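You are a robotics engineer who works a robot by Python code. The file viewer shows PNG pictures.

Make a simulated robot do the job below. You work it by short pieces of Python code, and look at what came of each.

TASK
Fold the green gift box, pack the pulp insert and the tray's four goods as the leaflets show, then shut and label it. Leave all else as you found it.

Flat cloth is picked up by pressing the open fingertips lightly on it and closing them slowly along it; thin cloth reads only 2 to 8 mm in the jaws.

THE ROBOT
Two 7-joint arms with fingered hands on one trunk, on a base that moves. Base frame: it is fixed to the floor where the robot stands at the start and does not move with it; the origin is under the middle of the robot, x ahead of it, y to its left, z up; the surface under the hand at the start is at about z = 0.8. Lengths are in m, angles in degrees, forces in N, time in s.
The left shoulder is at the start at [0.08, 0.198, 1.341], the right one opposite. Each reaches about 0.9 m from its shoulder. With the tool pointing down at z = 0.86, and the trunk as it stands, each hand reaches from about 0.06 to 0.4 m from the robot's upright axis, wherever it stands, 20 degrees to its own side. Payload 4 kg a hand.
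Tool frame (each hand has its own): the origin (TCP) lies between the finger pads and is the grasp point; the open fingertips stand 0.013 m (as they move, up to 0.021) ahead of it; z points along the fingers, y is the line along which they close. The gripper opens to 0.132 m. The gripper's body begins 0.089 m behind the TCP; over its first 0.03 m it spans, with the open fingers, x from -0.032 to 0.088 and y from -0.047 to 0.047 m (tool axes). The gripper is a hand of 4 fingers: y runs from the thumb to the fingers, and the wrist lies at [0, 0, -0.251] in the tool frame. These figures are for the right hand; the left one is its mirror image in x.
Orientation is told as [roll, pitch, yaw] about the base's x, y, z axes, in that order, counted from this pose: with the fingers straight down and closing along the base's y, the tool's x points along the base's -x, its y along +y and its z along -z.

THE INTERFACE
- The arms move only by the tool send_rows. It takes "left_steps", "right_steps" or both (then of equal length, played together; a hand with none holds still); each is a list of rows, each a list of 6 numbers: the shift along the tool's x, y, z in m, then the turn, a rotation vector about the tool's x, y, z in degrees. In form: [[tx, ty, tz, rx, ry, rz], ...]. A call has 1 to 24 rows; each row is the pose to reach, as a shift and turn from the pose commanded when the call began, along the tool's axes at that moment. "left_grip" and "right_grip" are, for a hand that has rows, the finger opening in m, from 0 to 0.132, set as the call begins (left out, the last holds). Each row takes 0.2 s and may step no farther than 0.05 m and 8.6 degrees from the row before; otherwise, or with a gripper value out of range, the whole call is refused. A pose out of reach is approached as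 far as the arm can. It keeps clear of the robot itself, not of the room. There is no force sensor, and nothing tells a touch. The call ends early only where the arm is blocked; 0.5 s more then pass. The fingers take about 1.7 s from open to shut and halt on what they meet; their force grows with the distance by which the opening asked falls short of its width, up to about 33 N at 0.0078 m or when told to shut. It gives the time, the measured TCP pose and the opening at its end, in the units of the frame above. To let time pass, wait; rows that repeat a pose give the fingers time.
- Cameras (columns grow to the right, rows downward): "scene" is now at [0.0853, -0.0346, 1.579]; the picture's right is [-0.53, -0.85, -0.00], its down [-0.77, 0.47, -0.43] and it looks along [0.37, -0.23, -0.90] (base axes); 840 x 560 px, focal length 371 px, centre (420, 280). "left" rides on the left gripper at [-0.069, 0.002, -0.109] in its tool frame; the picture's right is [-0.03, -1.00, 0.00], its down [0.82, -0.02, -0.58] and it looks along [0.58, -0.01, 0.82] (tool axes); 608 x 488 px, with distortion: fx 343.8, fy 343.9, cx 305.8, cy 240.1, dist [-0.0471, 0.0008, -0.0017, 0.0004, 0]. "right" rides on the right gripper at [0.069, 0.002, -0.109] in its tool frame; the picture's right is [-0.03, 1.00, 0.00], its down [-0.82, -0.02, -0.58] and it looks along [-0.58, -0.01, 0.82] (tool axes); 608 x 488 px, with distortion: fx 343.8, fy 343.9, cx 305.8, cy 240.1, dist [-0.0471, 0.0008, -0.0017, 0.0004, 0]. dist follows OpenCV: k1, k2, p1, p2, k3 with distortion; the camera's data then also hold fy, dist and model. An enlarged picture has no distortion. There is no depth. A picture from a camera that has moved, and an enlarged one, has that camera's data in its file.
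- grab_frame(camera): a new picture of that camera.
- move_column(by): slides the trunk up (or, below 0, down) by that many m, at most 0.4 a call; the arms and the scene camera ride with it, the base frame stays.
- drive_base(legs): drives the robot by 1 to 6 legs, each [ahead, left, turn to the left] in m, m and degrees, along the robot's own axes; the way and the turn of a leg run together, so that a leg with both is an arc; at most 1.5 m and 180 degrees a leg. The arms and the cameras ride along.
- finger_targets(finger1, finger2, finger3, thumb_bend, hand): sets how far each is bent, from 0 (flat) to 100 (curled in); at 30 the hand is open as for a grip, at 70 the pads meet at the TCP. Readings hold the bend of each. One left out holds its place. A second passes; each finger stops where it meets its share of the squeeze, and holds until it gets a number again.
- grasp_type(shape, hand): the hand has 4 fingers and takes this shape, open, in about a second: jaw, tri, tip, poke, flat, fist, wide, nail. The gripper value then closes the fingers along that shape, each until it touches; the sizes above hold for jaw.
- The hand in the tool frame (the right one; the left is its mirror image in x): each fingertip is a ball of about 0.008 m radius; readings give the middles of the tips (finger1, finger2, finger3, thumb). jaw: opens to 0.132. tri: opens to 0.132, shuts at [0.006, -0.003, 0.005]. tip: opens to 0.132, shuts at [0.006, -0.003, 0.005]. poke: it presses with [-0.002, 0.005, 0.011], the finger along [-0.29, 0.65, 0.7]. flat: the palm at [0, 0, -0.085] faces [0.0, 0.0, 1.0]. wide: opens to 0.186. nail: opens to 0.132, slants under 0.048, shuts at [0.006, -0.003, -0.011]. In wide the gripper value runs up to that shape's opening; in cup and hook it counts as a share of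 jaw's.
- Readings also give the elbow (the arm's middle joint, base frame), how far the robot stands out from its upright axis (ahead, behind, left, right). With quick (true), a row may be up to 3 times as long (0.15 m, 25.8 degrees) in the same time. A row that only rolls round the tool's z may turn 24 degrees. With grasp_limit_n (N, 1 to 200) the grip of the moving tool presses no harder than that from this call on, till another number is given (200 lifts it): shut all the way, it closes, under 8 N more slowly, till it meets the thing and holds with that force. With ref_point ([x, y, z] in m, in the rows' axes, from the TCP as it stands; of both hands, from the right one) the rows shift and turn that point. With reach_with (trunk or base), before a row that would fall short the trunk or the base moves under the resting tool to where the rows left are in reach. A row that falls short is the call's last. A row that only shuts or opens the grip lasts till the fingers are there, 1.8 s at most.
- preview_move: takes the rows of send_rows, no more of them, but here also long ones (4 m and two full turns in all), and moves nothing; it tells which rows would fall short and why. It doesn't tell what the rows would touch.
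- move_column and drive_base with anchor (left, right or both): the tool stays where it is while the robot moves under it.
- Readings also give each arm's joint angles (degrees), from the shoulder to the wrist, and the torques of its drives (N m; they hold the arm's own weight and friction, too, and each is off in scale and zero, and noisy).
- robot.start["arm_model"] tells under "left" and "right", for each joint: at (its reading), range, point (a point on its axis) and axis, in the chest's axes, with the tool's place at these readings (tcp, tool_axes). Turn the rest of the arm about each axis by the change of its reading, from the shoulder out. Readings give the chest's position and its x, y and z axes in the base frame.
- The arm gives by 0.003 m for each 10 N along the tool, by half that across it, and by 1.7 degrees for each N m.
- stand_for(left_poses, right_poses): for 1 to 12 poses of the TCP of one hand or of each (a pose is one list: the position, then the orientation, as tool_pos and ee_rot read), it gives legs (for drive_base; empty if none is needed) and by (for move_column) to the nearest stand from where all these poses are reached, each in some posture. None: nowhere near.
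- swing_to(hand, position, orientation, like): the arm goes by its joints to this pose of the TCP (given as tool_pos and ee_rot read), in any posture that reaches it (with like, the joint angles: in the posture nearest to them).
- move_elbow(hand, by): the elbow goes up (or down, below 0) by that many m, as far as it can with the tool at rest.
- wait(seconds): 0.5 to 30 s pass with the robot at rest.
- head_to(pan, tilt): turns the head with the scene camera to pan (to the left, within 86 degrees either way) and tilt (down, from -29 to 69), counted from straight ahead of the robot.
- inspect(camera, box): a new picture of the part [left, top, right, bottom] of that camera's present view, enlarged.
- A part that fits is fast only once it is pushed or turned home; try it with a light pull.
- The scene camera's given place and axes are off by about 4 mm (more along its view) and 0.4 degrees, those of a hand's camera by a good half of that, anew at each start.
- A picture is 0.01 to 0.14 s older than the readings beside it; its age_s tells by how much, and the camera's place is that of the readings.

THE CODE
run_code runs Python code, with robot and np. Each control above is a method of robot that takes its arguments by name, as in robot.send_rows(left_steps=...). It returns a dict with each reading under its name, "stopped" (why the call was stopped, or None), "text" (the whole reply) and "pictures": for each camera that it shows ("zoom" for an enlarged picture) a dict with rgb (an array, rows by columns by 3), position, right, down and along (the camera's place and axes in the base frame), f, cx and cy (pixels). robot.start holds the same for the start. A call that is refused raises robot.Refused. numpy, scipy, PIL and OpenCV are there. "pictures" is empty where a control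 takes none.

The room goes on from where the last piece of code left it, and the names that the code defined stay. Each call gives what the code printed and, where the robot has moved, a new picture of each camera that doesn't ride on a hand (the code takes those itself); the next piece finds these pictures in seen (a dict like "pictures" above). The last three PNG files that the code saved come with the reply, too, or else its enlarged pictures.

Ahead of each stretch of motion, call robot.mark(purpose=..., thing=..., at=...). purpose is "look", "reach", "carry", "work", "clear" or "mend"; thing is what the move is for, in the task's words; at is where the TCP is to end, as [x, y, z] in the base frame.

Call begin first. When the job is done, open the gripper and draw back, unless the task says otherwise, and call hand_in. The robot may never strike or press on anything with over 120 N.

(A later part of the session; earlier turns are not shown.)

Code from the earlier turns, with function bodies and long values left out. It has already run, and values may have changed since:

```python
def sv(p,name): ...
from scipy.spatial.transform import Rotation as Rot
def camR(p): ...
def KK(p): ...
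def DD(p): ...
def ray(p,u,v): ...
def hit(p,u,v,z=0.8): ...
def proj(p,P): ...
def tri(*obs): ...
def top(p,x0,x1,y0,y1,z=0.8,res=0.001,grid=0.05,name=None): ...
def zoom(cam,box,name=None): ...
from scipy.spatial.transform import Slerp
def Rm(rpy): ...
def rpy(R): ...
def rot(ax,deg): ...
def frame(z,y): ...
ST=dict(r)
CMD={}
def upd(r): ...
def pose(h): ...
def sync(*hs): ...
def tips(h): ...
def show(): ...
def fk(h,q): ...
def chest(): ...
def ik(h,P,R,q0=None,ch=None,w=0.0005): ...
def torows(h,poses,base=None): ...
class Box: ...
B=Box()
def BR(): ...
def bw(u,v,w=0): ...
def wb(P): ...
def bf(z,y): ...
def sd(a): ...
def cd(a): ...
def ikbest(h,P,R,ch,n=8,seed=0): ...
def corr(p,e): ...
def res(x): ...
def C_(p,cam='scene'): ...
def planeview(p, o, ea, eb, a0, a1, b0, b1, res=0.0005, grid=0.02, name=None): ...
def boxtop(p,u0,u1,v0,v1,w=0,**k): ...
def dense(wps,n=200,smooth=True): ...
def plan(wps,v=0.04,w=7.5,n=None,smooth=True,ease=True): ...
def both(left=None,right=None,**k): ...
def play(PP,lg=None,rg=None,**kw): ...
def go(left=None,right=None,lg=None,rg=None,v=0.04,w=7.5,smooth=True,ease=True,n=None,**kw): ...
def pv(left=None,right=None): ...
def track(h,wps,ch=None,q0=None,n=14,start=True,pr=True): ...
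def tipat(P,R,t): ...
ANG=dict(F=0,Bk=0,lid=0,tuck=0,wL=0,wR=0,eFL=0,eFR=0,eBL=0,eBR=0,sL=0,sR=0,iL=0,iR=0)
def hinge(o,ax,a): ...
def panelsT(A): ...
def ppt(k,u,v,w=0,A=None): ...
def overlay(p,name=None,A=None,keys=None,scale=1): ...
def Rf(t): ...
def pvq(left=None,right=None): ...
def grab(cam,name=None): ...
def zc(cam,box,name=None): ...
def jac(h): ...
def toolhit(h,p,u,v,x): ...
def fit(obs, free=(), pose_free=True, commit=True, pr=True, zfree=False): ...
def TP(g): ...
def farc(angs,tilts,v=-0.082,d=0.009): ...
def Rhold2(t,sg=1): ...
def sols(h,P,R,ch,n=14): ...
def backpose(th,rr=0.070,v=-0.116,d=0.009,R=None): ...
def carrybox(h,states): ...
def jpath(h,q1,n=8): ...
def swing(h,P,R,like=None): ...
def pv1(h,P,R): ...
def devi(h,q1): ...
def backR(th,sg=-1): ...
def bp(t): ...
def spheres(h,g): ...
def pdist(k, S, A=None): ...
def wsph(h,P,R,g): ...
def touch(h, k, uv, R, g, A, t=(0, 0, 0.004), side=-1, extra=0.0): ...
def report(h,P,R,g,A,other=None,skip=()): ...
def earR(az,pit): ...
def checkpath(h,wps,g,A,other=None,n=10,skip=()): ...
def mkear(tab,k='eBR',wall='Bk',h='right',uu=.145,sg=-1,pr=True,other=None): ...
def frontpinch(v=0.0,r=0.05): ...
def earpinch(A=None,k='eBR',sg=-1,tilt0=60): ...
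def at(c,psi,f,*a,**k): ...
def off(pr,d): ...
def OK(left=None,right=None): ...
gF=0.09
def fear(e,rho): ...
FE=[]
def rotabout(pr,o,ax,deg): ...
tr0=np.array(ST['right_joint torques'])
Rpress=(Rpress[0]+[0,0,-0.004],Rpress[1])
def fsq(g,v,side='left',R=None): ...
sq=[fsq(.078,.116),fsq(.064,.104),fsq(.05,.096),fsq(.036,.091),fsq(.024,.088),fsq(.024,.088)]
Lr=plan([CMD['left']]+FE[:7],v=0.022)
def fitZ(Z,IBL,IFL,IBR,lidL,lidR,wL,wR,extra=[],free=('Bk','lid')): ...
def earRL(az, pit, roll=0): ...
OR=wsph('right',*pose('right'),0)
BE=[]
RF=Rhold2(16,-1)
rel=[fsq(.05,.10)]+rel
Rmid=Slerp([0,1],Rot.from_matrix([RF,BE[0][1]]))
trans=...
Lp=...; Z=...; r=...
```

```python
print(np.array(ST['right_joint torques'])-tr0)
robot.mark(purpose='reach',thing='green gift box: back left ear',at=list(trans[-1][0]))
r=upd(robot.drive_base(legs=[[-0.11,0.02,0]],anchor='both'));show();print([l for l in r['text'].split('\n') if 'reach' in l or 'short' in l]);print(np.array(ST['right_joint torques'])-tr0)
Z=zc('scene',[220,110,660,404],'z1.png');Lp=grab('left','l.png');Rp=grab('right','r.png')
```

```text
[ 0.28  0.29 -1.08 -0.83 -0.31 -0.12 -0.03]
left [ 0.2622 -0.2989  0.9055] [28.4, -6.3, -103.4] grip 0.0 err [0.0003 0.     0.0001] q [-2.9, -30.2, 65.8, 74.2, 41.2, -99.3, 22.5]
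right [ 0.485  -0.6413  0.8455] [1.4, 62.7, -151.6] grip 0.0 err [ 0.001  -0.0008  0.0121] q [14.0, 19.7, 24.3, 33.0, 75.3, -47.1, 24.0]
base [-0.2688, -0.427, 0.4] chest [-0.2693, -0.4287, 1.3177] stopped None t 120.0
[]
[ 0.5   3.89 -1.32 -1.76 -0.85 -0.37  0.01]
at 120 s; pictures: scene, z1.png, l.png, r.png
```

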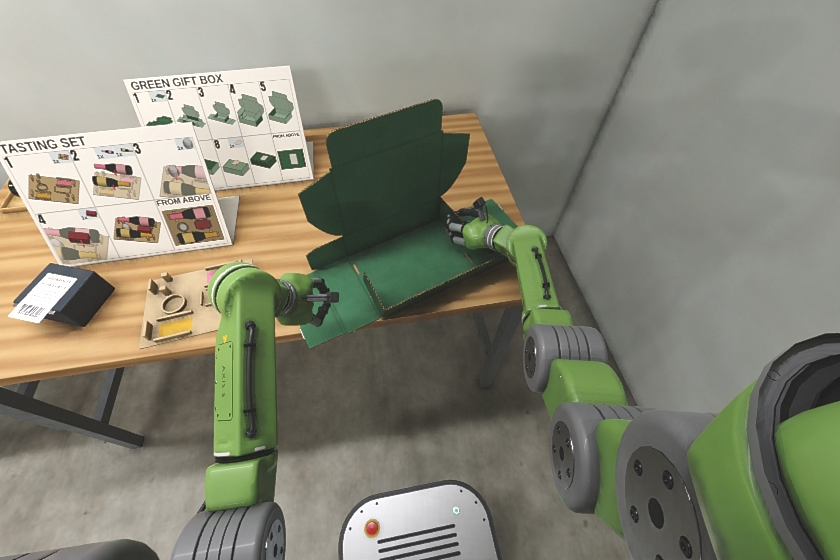

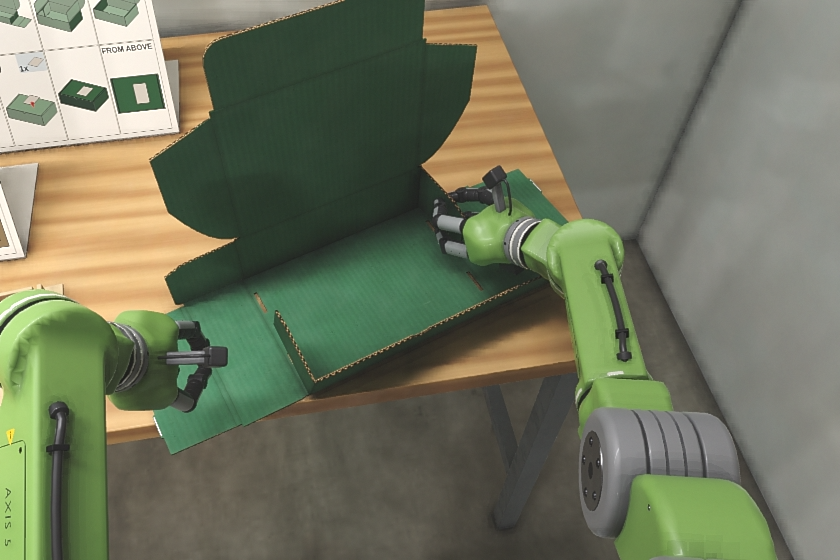

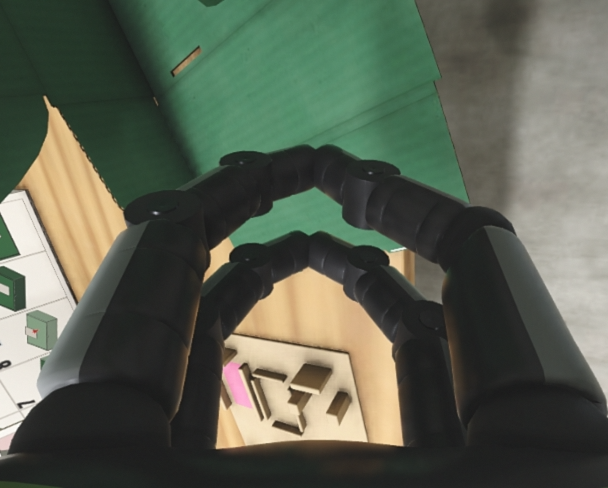

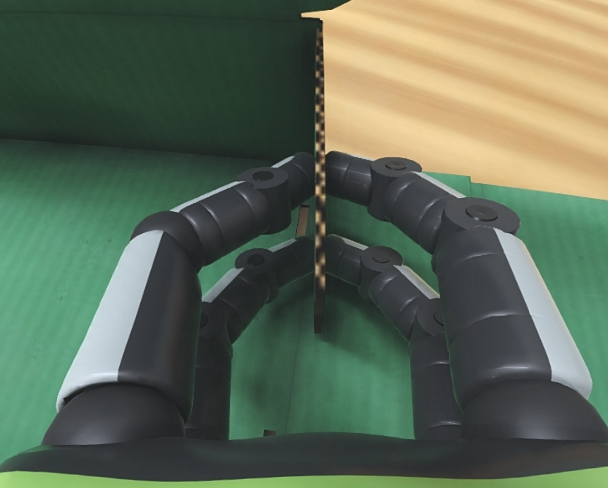

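```python
sync();B.psi=20;ANG.update(eFL=88,F=74)
fitZ(Z,None,(173,453),(520,170),(211,110),(425,40),(150,159),(476,45),[(Z,'eBL',(.167,.2345),(165,276)),(Z,'F',(-.185,.1375),(316,382)),(Z,'eFL',(-.167,.2345),(277,312)),
 (Lp,'base',(.073,.1345),(173,74)),(Lp,'base',(.037,.1345),(199,49)),(Lp,'sL',(-.1035,.2235),(440,77)),(Rp,'base',(.073,-.1345),(305,207)),(Rp,'base',(-.037,-.1345),(270,430))],free=('Bk','lid','F','eFL'))
ANG['eBR']=93;overlay(Z,'z1.png');overlay(Lp,'l.png');overlay(Rp,'r.png');print(wb(pose('right')[0]),wb(pose('left')[0]))
```

```text
c [ 0.4015 -0.5195  0.8025] psi 19.1 {'Bk': 88.8, 'lid': 3.8, 'F': 67.0, 'eFL': 88.5} res mm [-2.4  1.2 -2.3 -2.  -2.2  1.9  2.2 -2.5 -1.2 -0.   1.6 -0.9 -1.2  0.2 -0.7  1.  -0.5 -1.  -1.7  1.1  0.2  0.7  0.5 -1.1  2.9 -0.3  2.6  3.9]
[ 0.0391 -0.1424  0.043 ] [-0.0596  0.254   0.103 ]
at 120 s; pictures: z1.png, l.png, r.png
```

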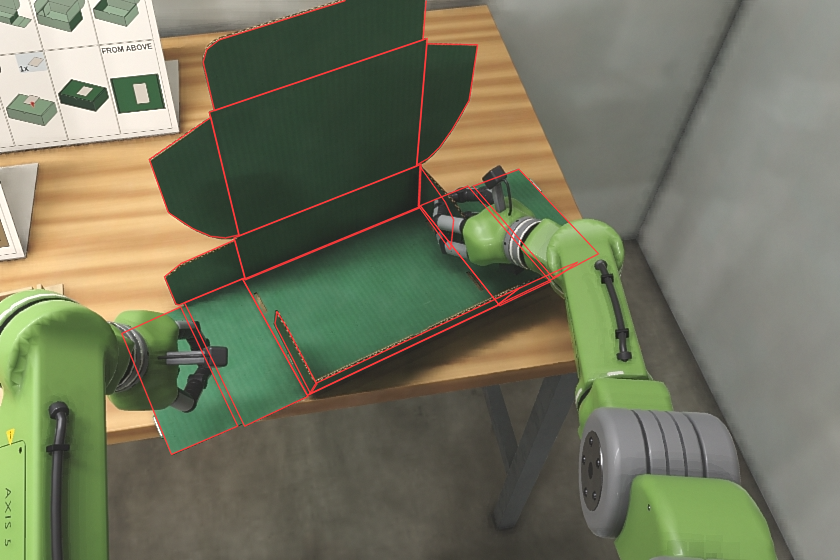

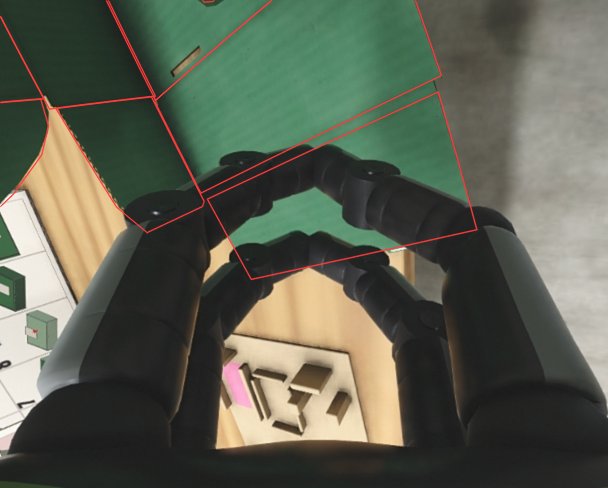

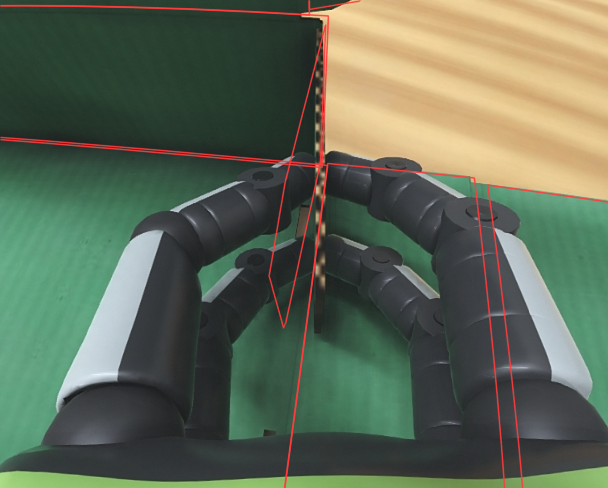

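```python
ANG.update(eBR=84,eBL=0)
OR=wsph('right',*pose('right'),0);BE=[]
for e,az,pit,rho in[(0,0,-42,.07),(22,-3,-42,.072),(45,-6,-45,.074),(70,-10,-50,.074),(95,-14,-56,.074),(112,-16,-60,.074),(124,-18,-62,.074)]:
    A=dict(eBL=e);P,R=touch('left','eBL',(.102+.047,.1375+rho),earRL(az,pit),0,A);BE.append((P,R));print(e,wb(P).round(3),report('left',P,R,0,A,OR))
Rmid=Slerp([0,1],Rot.from_matrix([CMD['left'][1],BE[0][1]]))
trans=[(bw(0.01,0.278,0.095),Rmid(0.45).as_matrix()),(bw(0.08,0.285,0.075),Rmid(0.85).as_matrix()),(bw(0.14,0.27,0.055),BE[0][1]),(BE[0][0]+BR()[:,0]*0.012,BE[0][1])]
checkpath('left',[CMD['left']]+trans,0.0,{},n=9);track('left',trans+BE,n=7)
if OK(left=trans+BE):
    r=go(left=trans,v=0.035)
    if not r['stopped']:
        robot.mark(purpose='work',thing='green gift box: fold the back left ear in',at=list(BE[-1][0]))
        r=go(left=BE,v=0.022)
    show();Lp=grab('left');overlay(Lp,'l.png',A=dict(eBL=124));Z=zc('scene',[220,110,660,404]);overlay(Z,'z1.png',A=dict(eBL=124));
```

```text
0 [0.134 0.21  0.048] {'eBL': (0.0, (0.178, 0.21), 25), 'hand': 0.316}
22 [0.102 0.218 0.049] {'eBL': (0.0, (0.169, 0.216), 24), 'hand': 0.313}
45 [0.069 0.211 0.05 ] {'eBL': (-0.0, (0.152, 0.22), 22), 'hand': 0.298}
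70 [0.041 0.187 0.05 ] {'eBL': (0.0, (0.169, 0.226), 24), 'hand': 0.268}
95 [0.027 0.152 0.051] {'eBL': (0.0, (0.169, 0.229), 24), 'hand': 0.228}
112 [0.026 0.131 0.051] {'eBL': (-0.0, (0.178, 0.195), 3), 'eFL': (0.01, (-0.11, 0.256), 35), 'hand': 0.205}
124 [0.028 0.118 0.051] {'eBL': (-0.0, (0.177, 0.197), 3), 'eFL': (0.01, (-0.119, 0.256), 37), 'hand': 0.19}
0 [-0.06   0.254  0.103] {}
1 [-0.034  0.265  0.101] {}
2 [-0.008  0.274  0.098] {}
3 [0.018 0.28  0.093] {}
4 [0.045 0.285 0.086] {}
5 [0.073 0.286 0.077] {}
6 [0.109 0.279 0.065] {}
7 [0.143 0.268 0.054] {}
8 [0.146 0.21  0.048] {'eBL': (0.012, (0.178, 0.21), 25)}
0.0000 [ -3. -30.  65.  74.  41. -99.  23.] elb [-0.15 -0.23  1.06] wr [ 0.15 -0.25  1.13]
0.0000 [  8. -18.  59.  66.  57. -99.  -6.] elb [-0.11 -0.22  1.05] wr [ 0.19 -0.17  1.11]
0.0000 [  16.   -0.   48.   52.   70. -102.  -29.] elb [-0.05 -0.19  1.06] wr [ 0.25 -0.11  1.08]
0.0000 [  18.   28.   26.   32.   77. -101.  -55.] elb [ 0.03 -0.15  1.1 ] wr [ 0.32 -0.06  1.05]
0.0256 [ 15.  64. -12.  19.  74. -84. -78.] elb [ 0.1  -0.15  1.17] wr [ 0.37 -0.07  1.03]
0.0050 [ 12.  79. -25.   3.  76. -73. -89.] elb [ 0.12 -0.16  1.22] wr [ 0.35 -0.11  1.02]
0.0541 [  5.  80. -25.   3.  66. -69. -75.] elb [ 0.13 -0.2   1.22] wr [ 0.37 -0.18  1.03]
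0.0492 [ -8.  84. -25.   3.  44. -61. -46.] elb [ 0.13 -0.27  1.24] wr [ 0.38 -0.31  1.07]
left hand would fall short: row 12, 13, 14, 15, 16 (row 12: the arm is stretched; short by 0.004 m and 1.0 degrees; another posture of the arm reaches the last pose; with reach_with the robot looks for a place from which the rows are in reach)
at 120 s; pictures: scene
```

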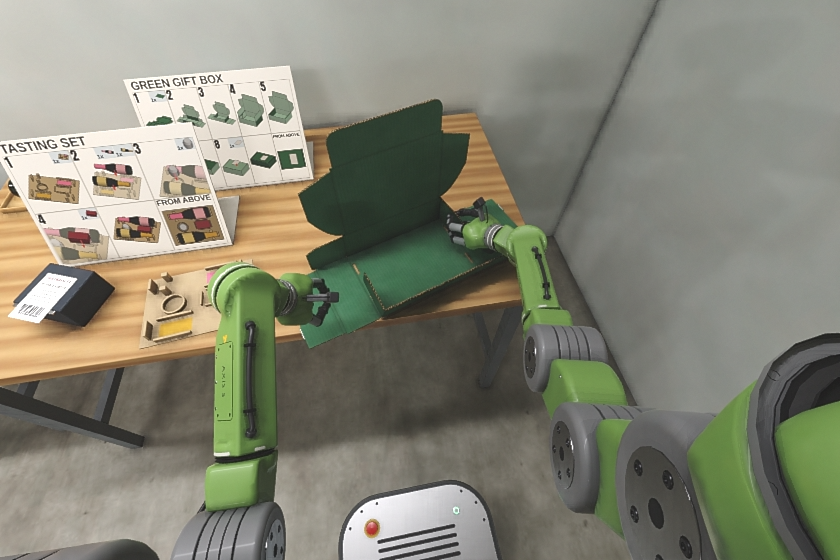

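```python
BE=[]
for e,az,pit,rho in[(0,-22,-44,.066),(22,-22,-45,.069),(45,-22,-47,.072),(70,-22,-51,.074),(95,-22,-56,.074),(112,-22,-60,.074),(124,-22,-62,.074)]:
    A=dict(eBL=e);P,R=touch('left','eBL',(.102+.047,.1375+rho),earRL(az,pit),0,A);BE.append((P,R));print(e,wb(P).round(3),report('left',P,R,0,A,OR))
Rmid=Slerp([0,1],Rot.from_matrix([CMD['left'][1],BE[0][1]]))
trans=[(bw(0.01,0.275,0.095),Rmid(0.45).as_matrix()),(bw(0.085,0.28,0.07),Rmid(0.9).as_matrix()),(bw(0.15,0.265,0.052),BE[0][1]),(BE[0][0]+BR()[:,0]*0.008,BE[0][1])]
checkpath('left',[CMD['left']]+trans,0.0,{},n=14);track('left',trans+BE,n=7)
if OK(left=trans+BE):
    r=go(left=trans,v=0.035)
    if not r['stopped']:
        robot.mark(purpose='work',thing='green gift box: fold the back left ear in',at=list(BE[-1][0]))
        r=go(left=BE,v=0.022)
    show();Lp=grab('left');overlay(Lp,'l.png',A=dict(eBL=124));Z=zc('scene',[220,110,660,404]);overlay(Z,'z1.png',A=dict(eBL=124));
```

```text
0 [0.148 0.206 0.048] {'eBL': (0.0, (0.153, 0.239), 38), 'hand': 0.312}
22 [0.104 0.216 0.049] {'eBL': (0.0, (0.178, 0.207), 25), 'hand': 0.306}
45 [0.072 0.211 0.05 ] {'eBL': (0.0, (0.178, 0.217), 25), 'hand': 0.294}
70 [0.041 0.189 0.05 ] {'eBL': (-0.0, (0.169, 0.223), 24), 'hand': 0.267}
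95 [0.027 0.154 0.051] {'eBL': (0.0, (0.169, 0.228), 24), 'hand': 0.229}
112 [0.027 0.129 0.051] {'eBL': (-0.0, (0.178, 0.194), 3), 'eFL': (0.009, (-0.114, 0.254), 36), 'hand': 0.202}
124 [0.028 0.117 0.051] {'eBL': (0.0, (0.177, 0.196), 3), 'eFL': (0.008, (-0.12, 0.255), 37), 'hand': 0.188}
0 [-0.06   0.254  0.103] {}
1 [-0.042  0.261  0.102] {}
2 [-0.025  0.267  0.101] {}
3 [-0.008  0.271  0.098] {}
4 [0.009 0.275 0.095] {}
5 [0.026 0.278 0.091] {}
6 [0.043 0.28  0.085] {}
7 [0.061 0.282 0.079] {}
8 [0.079 0.281 0.072] {}
9 [0.102 0.277 0.065] {}
10 [0.129 0.271 0.057] {}
11 [0.15  0.265 0.052] {}
12 [0.158 0.244 0.049] {}
13 [0.156 0.206 0.048] {'eBL': (0.008, (0.153, 0.239), 38)}
0.0000 [ -3. -30.  65.  74.  41. -99.  23.] elb [-0.15 -0.23  1.06] wr [ 0.15 -0.25  1.13]
0.0000 [  6. -20.  59.  68.  51. -95.  -1.] elb [-0.12 -0.22  1.05] wr [ 0.19 -0.19  1.11]
0.0000 [ 13.  -5.  49.  58.  60. -92. -22.] elb [-0.07 -0.2   1.05] wr [ 0.23 -0.13  1.08]
0.0000 [ 15.  16.  34.  42.  66. -86. -43.] elb [-0.   -0.18  1.07] wr [ 0.29 -0.09  1.04]
0.0000 [ 12.  42.  11.  25.  66. -72. -58.] elb [ 0.07 -0.17  1.12] wr [ 0.36 -0.11  1.03]
0.0000 [  9.  18.  28.  43.  63. -80. -43.] elb [ 0.   -0.2   1.07] wr [ 0.3  -0.15  1.03]
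0.0000 [  1.   7.  37.  52.  54. -86. -28.] elb [-0.03 -0.23  1.06] wr [ 0.28 -0.22  1.05]
0.0000 [ -9.  17.  35.  43.  44. -88. -16.] elb [ 0.01 -0.26  1.08] wr [ 0.31 -0.31  1.08]
every row is in reach
left [ 0.3888 -0.3977  0.8561] [28.9, -0.1, -139.0] grip 0.0 err [-0.0011  0.0021  0.0025] q [-9.0, 12.9, 42.0, 40.2, 44.4, -86.9, -17.0]
right [ 0.4867 -0.6422  0.8461] [-0.2, 62.6, -153.6] grip 0.0 err [ 0.0017 -0.0009  0.0006] q [14.1, 19.3, 25.1, 33.0, 74.7, -47.0, 25.5]
base [-0.2687, -0.427, 0.4] chest [-0.2675, -0.4292, 1.3177] stopped None t 125.7
at 126 s; pictures: scene, l.png, z1.png
```

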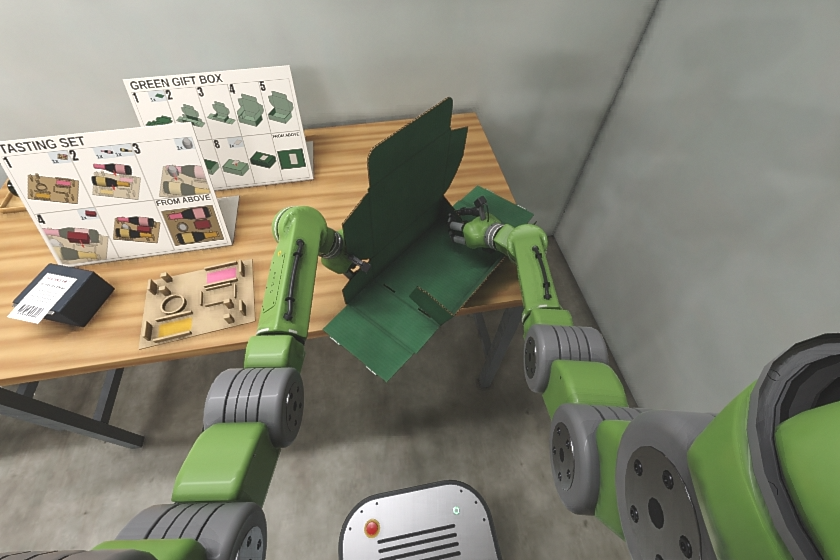

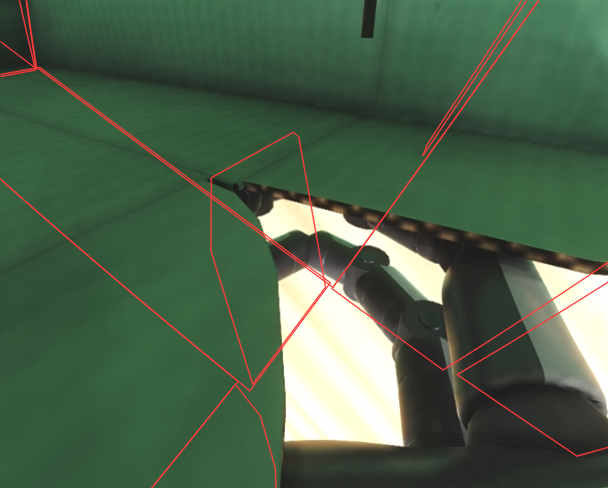

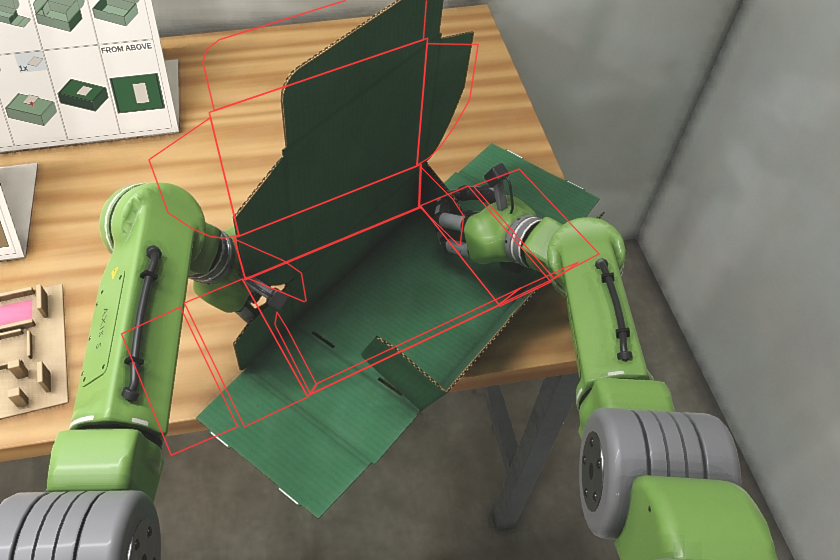

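```python
B.c=np.array([0.385,-0.57,0.8025]);B.psi=47;ANG.update(eBR=112,eBL=0)
Rp=grab('right')
fit([(Z,'iL',(.096,.3115),(197,414)),(Z,'iL',(-.096,.3115),(318,517)),(Z,'iR',(.096,-.3115),(491,143)),(Z,'iR',(-.096,-.3115),(599,194)),(Z,'lid',(.386,.1305),(283,150)),(Z,'wL',(.353,.2035),(234,218)),(Z,'wR',(.353,-.2035),(473,32)),
 (Z,'eBL',(.167,.2345),(234,343)),(Z,'F',(-.185,.1375),(445,390)),(Z,'eFL',(-.167,.2345),(362,354)),(Z,'base',(.073,.1345),(313,332)),(Z,'base',(-.073,.1345),(401,395))],free=['Bk','lid','F','eFL','eBL','wL'])
overlay(Z,'z1.png');overlay(Lp,'l.png');overlay(Rp,'r.png');print(wb(pose('right')[0]),wb(pose('left')[0]));print(report('left',*pose('left'),0,{}),report('right',*pose('right'),0,{}))
```

```text
c [ 0.387  -0.5877  0.8025] psi 41.1 {'Bk': 94.3, 'lid': -2.5, 'F': 68.1, 'eFL': 72.6, 'eBL': -1.9, 'wL': -0.4} res mm [ 2.4  1.6  0.2 -3.   2.5 -5.4  1.9  1.9 -3.3  7.6 -3.6  5.4  0.1 -3.3  0.2 -0.2 -1.7  0.9  0.6  0.3 -0.1 -2.9  0.7 -3. ]
[ 0.0393 -0.1066  0.0436] [0.1262 0.142  0.0536]
{'Bk': (0.0, (0.18, 0.133), 25), 'lid': (0.0, (0.215, 0.132), 29), 'wL': (-0.004, (0.249, 0.181), 48), 'eBL': (-0.003, (0.179, 0.198), 40)} {'eBR': (-0.009, (0.134, -0.209), 22)}
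at 126 s; pictures: z1.png, l.png, r.png
```

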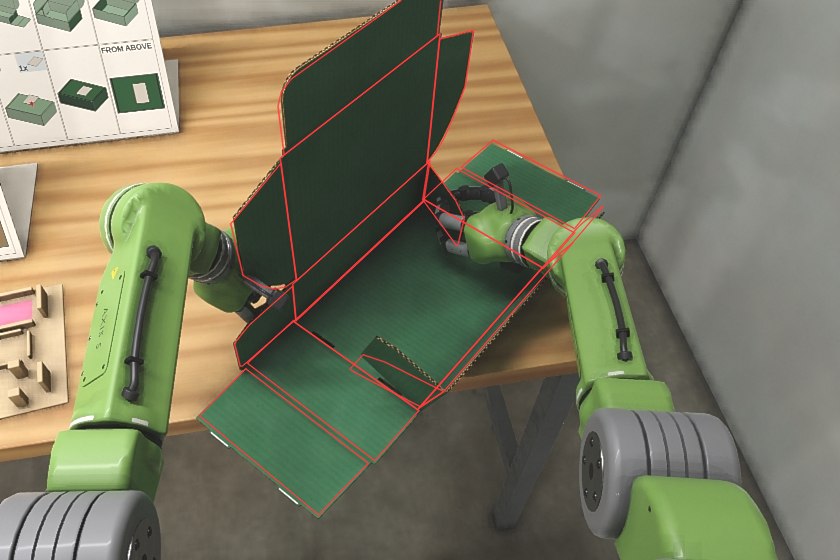

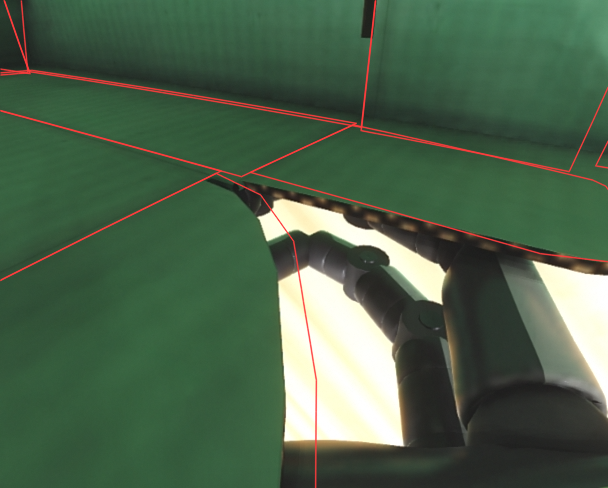

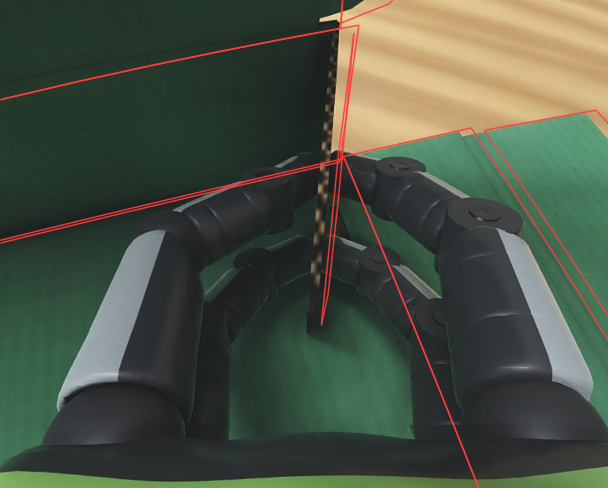

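```python
ANG.update(eBL=0,wL=0,eFL=86,Bk=92,lid=0,eBR=108)
p,R=CMD['left']
out=[(p+BR()@[0.006,0.04,0.002],R),(p+BR()@[0.008,0.09,0.008],R),(p+BR()@[0.004,0.135,0.025],R)]
checkpath('left',[CMD['left']]+out,0,{},n=8)
def earpinchL(A=None,tilt0=45):
    k='eBL';T=panelsT({**ANG,**(A or {})})[k];Rk=BR()@T[:3,:3]
    z=Rk@np.array([-cd(tilt0),-sd(tilt0),0]);x=-Rk@np.array([sd(tilt0),-cd(tilt0),0])
    return ppt(k,.147,.1375+.064,-.00125,A),np.array([x,np.cross(z,x),z]).T
EL=earpinchL();print(report('left',*EL,0.04,{}),wb(off(EL,0.075)[0]),wb(out[-1][0]))
pre=(EL[0]+BR()@[0,0.075,0.035],EL[1])
Lw=out+[pre]
checkpath('left',[out[-1],pre,EL],0.04,{},n=10)
tw=[earpinchL(dict(eBL=e)) for e in range(15,136,15)]
track('left',Lw+[EL]+tw,n=10);OK(left=Lw+[EL]+tw)
```

```text
0 [0.126 0.14  0.051] {'Bk': (-0.004, (0.187, 0.13), 26), 'lid': (-0.004, (0.213, 0.129), 29), 'wL': (-0.008, (0.247, 0.177), 48), 'eBL': (-0.005, (0.178, 0.194), 40)}
1 [0.129 0.159 0.052] {'Bk': (0.005, (0.188, 0.149), 26), 'lid': (0.009, (0.213, 0.149), 29), 'wL': (-0.004, (0.258, 0.178), 50), 'eBL': (-0.002, (0.174, 0.207), 39)}
2 [0.132 0.179 0.053] {'wL': (-0.001, (0.259, 0.198), 50), 'eBL': (0.001, (0.171, 0.219), 38)}
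3 [0.133 0.199 0.055] {'wL': (0.007, (0.261, 0.218), 50), 'eBL': (0.003, (0.168, 0.232), 37)}
4 [0.134 0.219 0.057] {'eBL': (0.005, (0.162, 0.237), 35)}
5 [0.133 0.238 0.061] {'eBL': (0.005, (0.171, 0.23), 23)}
6 [0.132 0.257 0.068] {'eBL': (0.011, (0.169, 0.25), 22)}
7 [0.13  0.275 0.076] {}
{'wL': (0.01, (0.281, 0.234), 74)} [0.0988 0.2545 0.097 ] [0.1296 0.2747 0.0761]
0 [0.13  0.275 0.076] {}
1 [0.123 0.28  0.077] {}
2 [0.118 0.283 0.078] {}
3 [0.113 0.285 0.078] {}
4 [0.11  0.284 0.079] {}
5 [0.107 0.283 0.079] {}
6 [0.104 0.28  0.079] {}
7 [0.1   0.275 0.079] {}
8 [0.099 0.247 0.066] {}
9 [0.101 0.201 0.044] {'wL': (0.01, (0.281, 0.234), 74)}
0.0000 [ -9.  15.  40.  38.  43. -86. -17.] elb [ 0.01 -0.26  1.09] wr [ 0.31 -0.31  1.08]
0.0000 [ -0.  -4.  53.  52.  51. -98. -18.] elb [-0.05 -0.23  1.07] wr [ 0.25 -0.23  1.09]
0.0000 [   5.  -15.   61.   57.   59. -103.   -2.] elb [-0.09 -0.22  1.06] wr [ 0.21 -0.19  1.09]
0.0000 [  8. -22.  65.  57.  63. -96.  24.] elb [-0.11 -0.22  1.06] wr [ 0.19 -0.18  1.08]
0.0000 [  7. -30.  68.  58.  62. -85.  50.] elb [-0.14 -0.22  1.06] wr [ 0.16 -0.18  1.06]
0.0000 [ -3. -17.  59.  49.  53. -69.  55.] elb [-0.1  -0.23  1.06] wr [ 0.2  -0.25  1.02]
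0.0000 [-18. -29.  62.  57.  14. -52. 101.] elb [-0.15 -0.24  1.05] wr [ 0.14 -0.34  1.02]
0.0000 [-35. -18.  57.  52. -17. -68. 159.] elb [-0.12 -0.28  1.05] wr [ 0.13 -0.45  1.02]
0.0712 [-35.  23. -12.  91.  -8. -90. 171.] elb [-0.08 -0.31  1.01] wr [ 0.17 -0.48  1.03]
0.1781 [-30.  30. -12.  83.  -4. -91. 171.] elb [-0.04 -0.32  1.02] wr [ 0.22 -0.47  1.05]
0.2770 [-20.  23.  52.   3.   7. -69. 171.] elb [ 0.03 -0.31  1.16] wr [ 0.31 -0.41  1.06]
left hand would fall short: row 18, 19, 20, 21, 22, 23, 24 (row 18: joint 7 at its end (1 is at the shoulder); short by 0.005 m and 5.0 degrees; no clear posture reaches the last pose from here; it does with the base 0.141 m ahead and -0.141 to the left; with reach_with the robot looks for a place from which the rows are in reach)
at 126 s; pictures: scene
```

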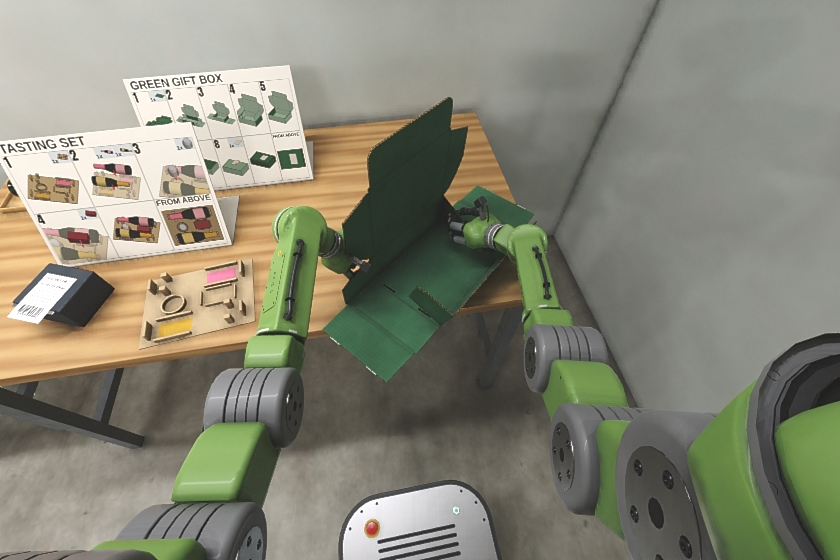

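```python
def earpinchL(A=None,tilt0=33,r=.050,rho=.068):
    k='eBL';T=panelsT({**ANG,**(A or {})})[k];Rk=BR()@T[:3,:3]
    z=Rk@np.array([-cd(tilt0),-sd(tilt0),0]);x=Rk@np.array([sd(tilt0),-cd(tilt0),0])
    return ppt(k,.102+r,.1375+rho,-.00125,A),np.array([x,np.cross(z,x),z]).T
ANG.update(Bk=89,lid=3,F=68)
OR=wsph('right',*pose('right'),0)
for t0,r_ in[(33,.05),(29,.052)]:
    for e in(0,30,60,75,90,105,120,135):
        A=dict(eBL=e);print(t0,e,report('left',*earpinchL(A,t0,r_),0,A,OR,skip=['eBL']))
EL=earpinchL();pre=(EL[0]+BR()@[0,0.075,0.035],EL[1]);tw=[earpinchL(dict(eBL=e)) for e in range(15,136,15)]
track('left',out+[pre,EL]+tw,n=10);OK(left=out+[pre,EL]+tw)
```

```text
33 0 {'hand': 0.245}
33 30 {'hand': 0.223}
33 60 {'hand': 0.178}
33 75 {'eFL': (0.004, (-0.173, 0.247), 31), 'hand': 0.157}
33 90 {'eFL': (0.003, (-0.202, 0.192), 74), 'hand': 0.119}
33 105 {'eFL': (0.002, (-0.173, 0.248), 42), 'hand': 0.08}
33 120 {'hand': 0.054}
33 135 {'hand': 0.021}
29 0 {'wL': (0.006, (0.279, 0.223), 72), 'hand': 0.244}
29 30 {'hand': 0.22}
29 60 {'hand': 0.177}
29 75 {'eFL': (0.011, (-0.177, 0.253), 31), 'hand': 0.156}
29 90 {'eFL': (0.012, (-0.21, 0.2), 74), 'hand': 0.128}
29 105 {'eFL': (0.007, (-0.162, 0.255), 41), 'hand': 0.095}
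29 120 {'hand': 0.058}
29 135 {'hand': 0.024}
0.0000 [ -9.  15.  40.  38.  43. -86. -17.] elb [ 0.01 -0.26  1.09] wr [ 0.31 -0.31  1.08]
0.0000 [ -0.  -4.  53.  52.  51. -98. -18.] elb [-0.05 -0.23  1.07] wr [ 0.25 -0.23  1.09]
0.0000 [   3.  -14.   56.   64.   55. -105.  -37.] elb [-0.09 -0.22  1.05] wr [ 0.21 -0.21  1.1 ]
0.0000 [   4.  -15.   52.   71.   58. -106.  -71.] elb [-0.1  -0.22  1.04] wr [ 0.2 -0.2  1.1]
0.0000 [   4.  -13.   47.   75.   60. -107. -104.] elb [-0.11 -0.22  1.03] wr [ 0.19 -0.2   1.1 ]
0.0000 [  -6.   -2.   38.   66.   49.  -92. -102.] elb [-0.07 -0.24  1.03] wr [ 0.23 -0.27  1.06]
0.0000 [-18. -10.  40.  74.  26. -85. -67.] elb [-0.11 -0.26  1.02] wr [ 0.18 -0.35  1.06]
0.0000 [-30.  -4.  39.  67.   8. -91. -25.] elb [-0.09 -0.29  1.03] wr [ 0.17 -0.44  1.07]
0.0000 [ -37.   14.   33.   49.    2. -103.   12.] elb [-0.04 -0.34  1.07] wr [ 0.21 -0.53  1.07]
0.0000 [ -38.   53.    6.   21.    0. -103.   44.] elb [ 0.04 -0.41  1.16] wr [ 0.27 -0.59  1.07]
0.0531 [ -35.   69.  -12.   19.    6. -103.   65.] elb [ 0.07 -0.41  1.2 ] wr [ 0.31 -0.58  1.09]
left hand would fall short: row 23, 24 (row 23: the arm is stretched; short by 0.014 m and 12.0 degrees; no clear posture reaches the last pose from here; it does with the base 0.071 m ahead and -0.071 to the left and the trunk moved by -0.15; it does with the tool turned by [-23.0, -16.0, -11.0] degrees about the base axes; with reach_with the robot looks for a place from which the rows are in reach)
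at 126 s; pictures: scene
```

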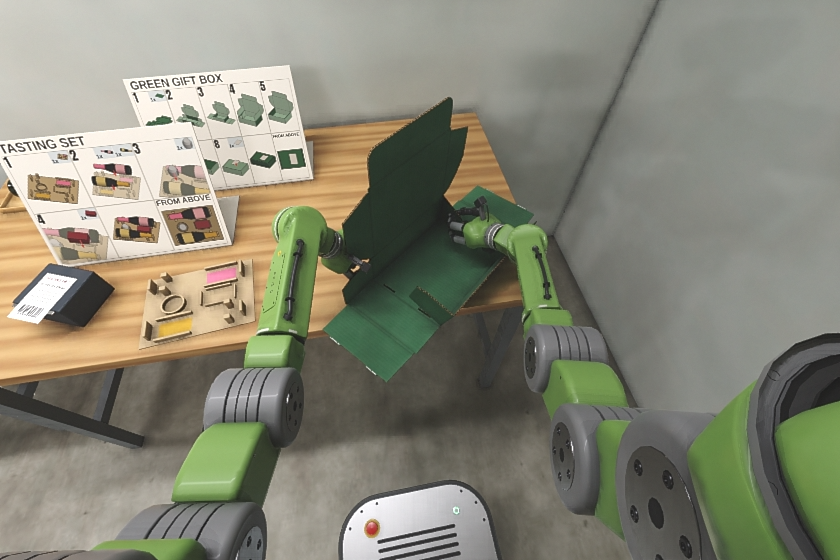

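```python
EL=earpinchL(None,31,.051);pre=(EL[0]+BR()@[0,0.07,0.04],EL[1])
checkpath('left',[out[-1],pre],0.04,{},n=6)
if OK(left=out+[pre]):
    robot.mark(purpose='mend',thing='green gift box: back left ear, pinch it instead of pushing',at=list(EL[0]))
    r=go(left=out+[pre],lg=0.04,v=0.03);show()
    Lp=grab('left');overlay(Lp,'l.png');Z=zc('scene',[220,110,660,404]);overlay(Z,'z1.png');
```

```text
0 [0.13  0.275 0.076] {}
1 [0.124 0.275 0.079] {}
2 [0.119 0.275 0.082] {}
3 [0.114 0.275 0.084] {}
4 [0.108 0.275 0.087] {}
5 [0.103 0.275 0.09 ] {}
every row is in reach
left [ 0.2818 -0.3113  0.893 ] [1.1, 30.9, 131.7] grip 0.0399 err [-0.0019  0.0009  0.0005] q [2.7, -13.6, 50.5, 72.6, 59.5, -109.2, -102.3]
right [ 0.4857 -0.641   0.8441] [1.2, 62.5, -151.8] grip 0.0 err [ 0.0007  0.0003 -0.0014] q [14.0, 19.2, 25.0, 33.2, 74.8, -47.2, 24.7]
base [-0.2687, -0.427, 0.4] chest [-0.269, -0.4278, 1.3169] stopped None t 130.4
at 130 s; pictures: scene, l.png, z1.png
```

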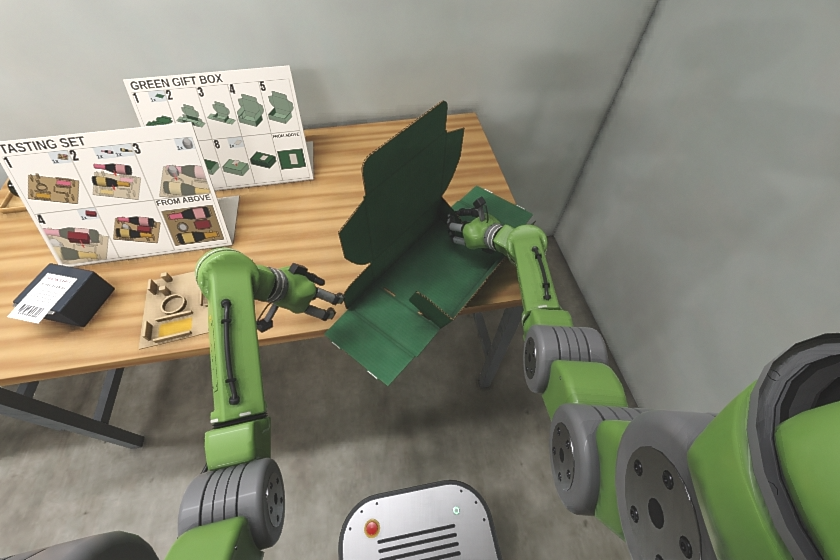

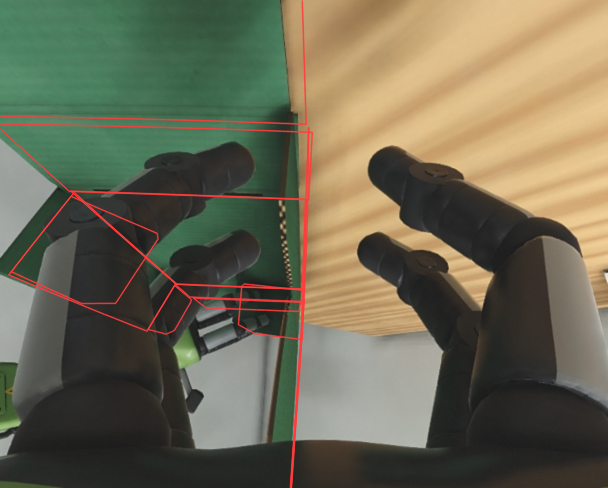

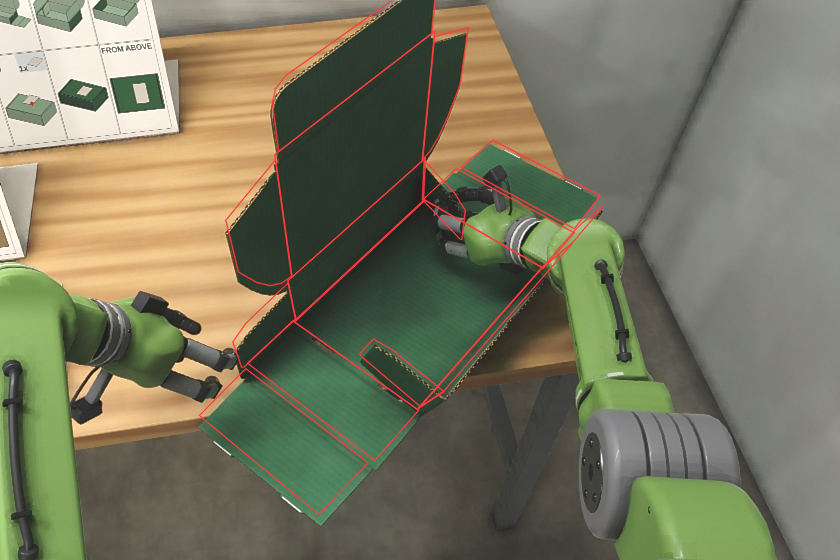

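```python
fit([(Z,'iL',(.096,.3115),(200,425)),(Z,'iL',(-.096,.3115),(322,525)),(Z,'iR',(.096,-.3115),(490,147)),(Z,'iR',(-.096,-.3115),(598,199)),(Z,'lid',(.386,.1305),(273,158)),(Z,'wL',(.353,.2035),(225,228)),(Z,'wR',(.353,-.2035),(466,34)),
 (Z,'eBL',(.167,.2345),(235,352)),(Z,'F',(-.185,.1375),(444,397)),(Z,'eFL',(-.167,.2345),(363,361)),(Lp,'sL',(.1035,.2235),(290,112)),(Lp,'eBL',(.167,.2345,-.001),(282,202))],free=['Bk','lid','F','eFL','eBL'])
overlay(Z,'z1.png');overlay(Lp,'l1.png')
EL=earpinchL(None,31,.051)
if OK(left=[EL]):
    r=go(left=[(EL[0]+BR()@[0,0.045,0.028],EL[1]),EL],v=0.022);Lp=grab('left');overlay(Lp,'l.png');show()
```

```text
c [ 0.3754 -0.5864  0.8025] psi 41.9 {'Bk': 94.0, 'lid': -5.2, 'F': 70.9, 'eFL': 74.4, 'eBL': -2.0} res mm [-0.3  2.2 -0.   1.2  1.1 -4.6  2.6  0.2 -1.3  4.4 -0.6  2.1 -0.8 -2.5 -0.8  1.3  0.1  0.2 -0.2 -0.1  2.7  5.   0.2  0.8]
every row is in reach
left [ 0.3122 -0.3645  0.8526] [-4.4, 30.7, 127.9] grip 0.0399 err [-0.0013  0.0015  0.    ] q [-6.4, -7.1, 42.0, 68.6, 46.7, -93.7, -106.4]
right [ 0.4857 -0.6412  0.8441] [1.2, 62.5, -151.8] grip 0.0 err [ 0.0007  0.0001 -0.0014] q [14.0, 19.1, 25.0, 33.2, 74.8, -47.3, 24.7]
base [-0.2687, -0.427, 0.4] chest [-0.2688, -0.428, 1.3169] stopped None t 131.8
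at 132 s; pictures: scene, z1.png, l1.png, l.png
```

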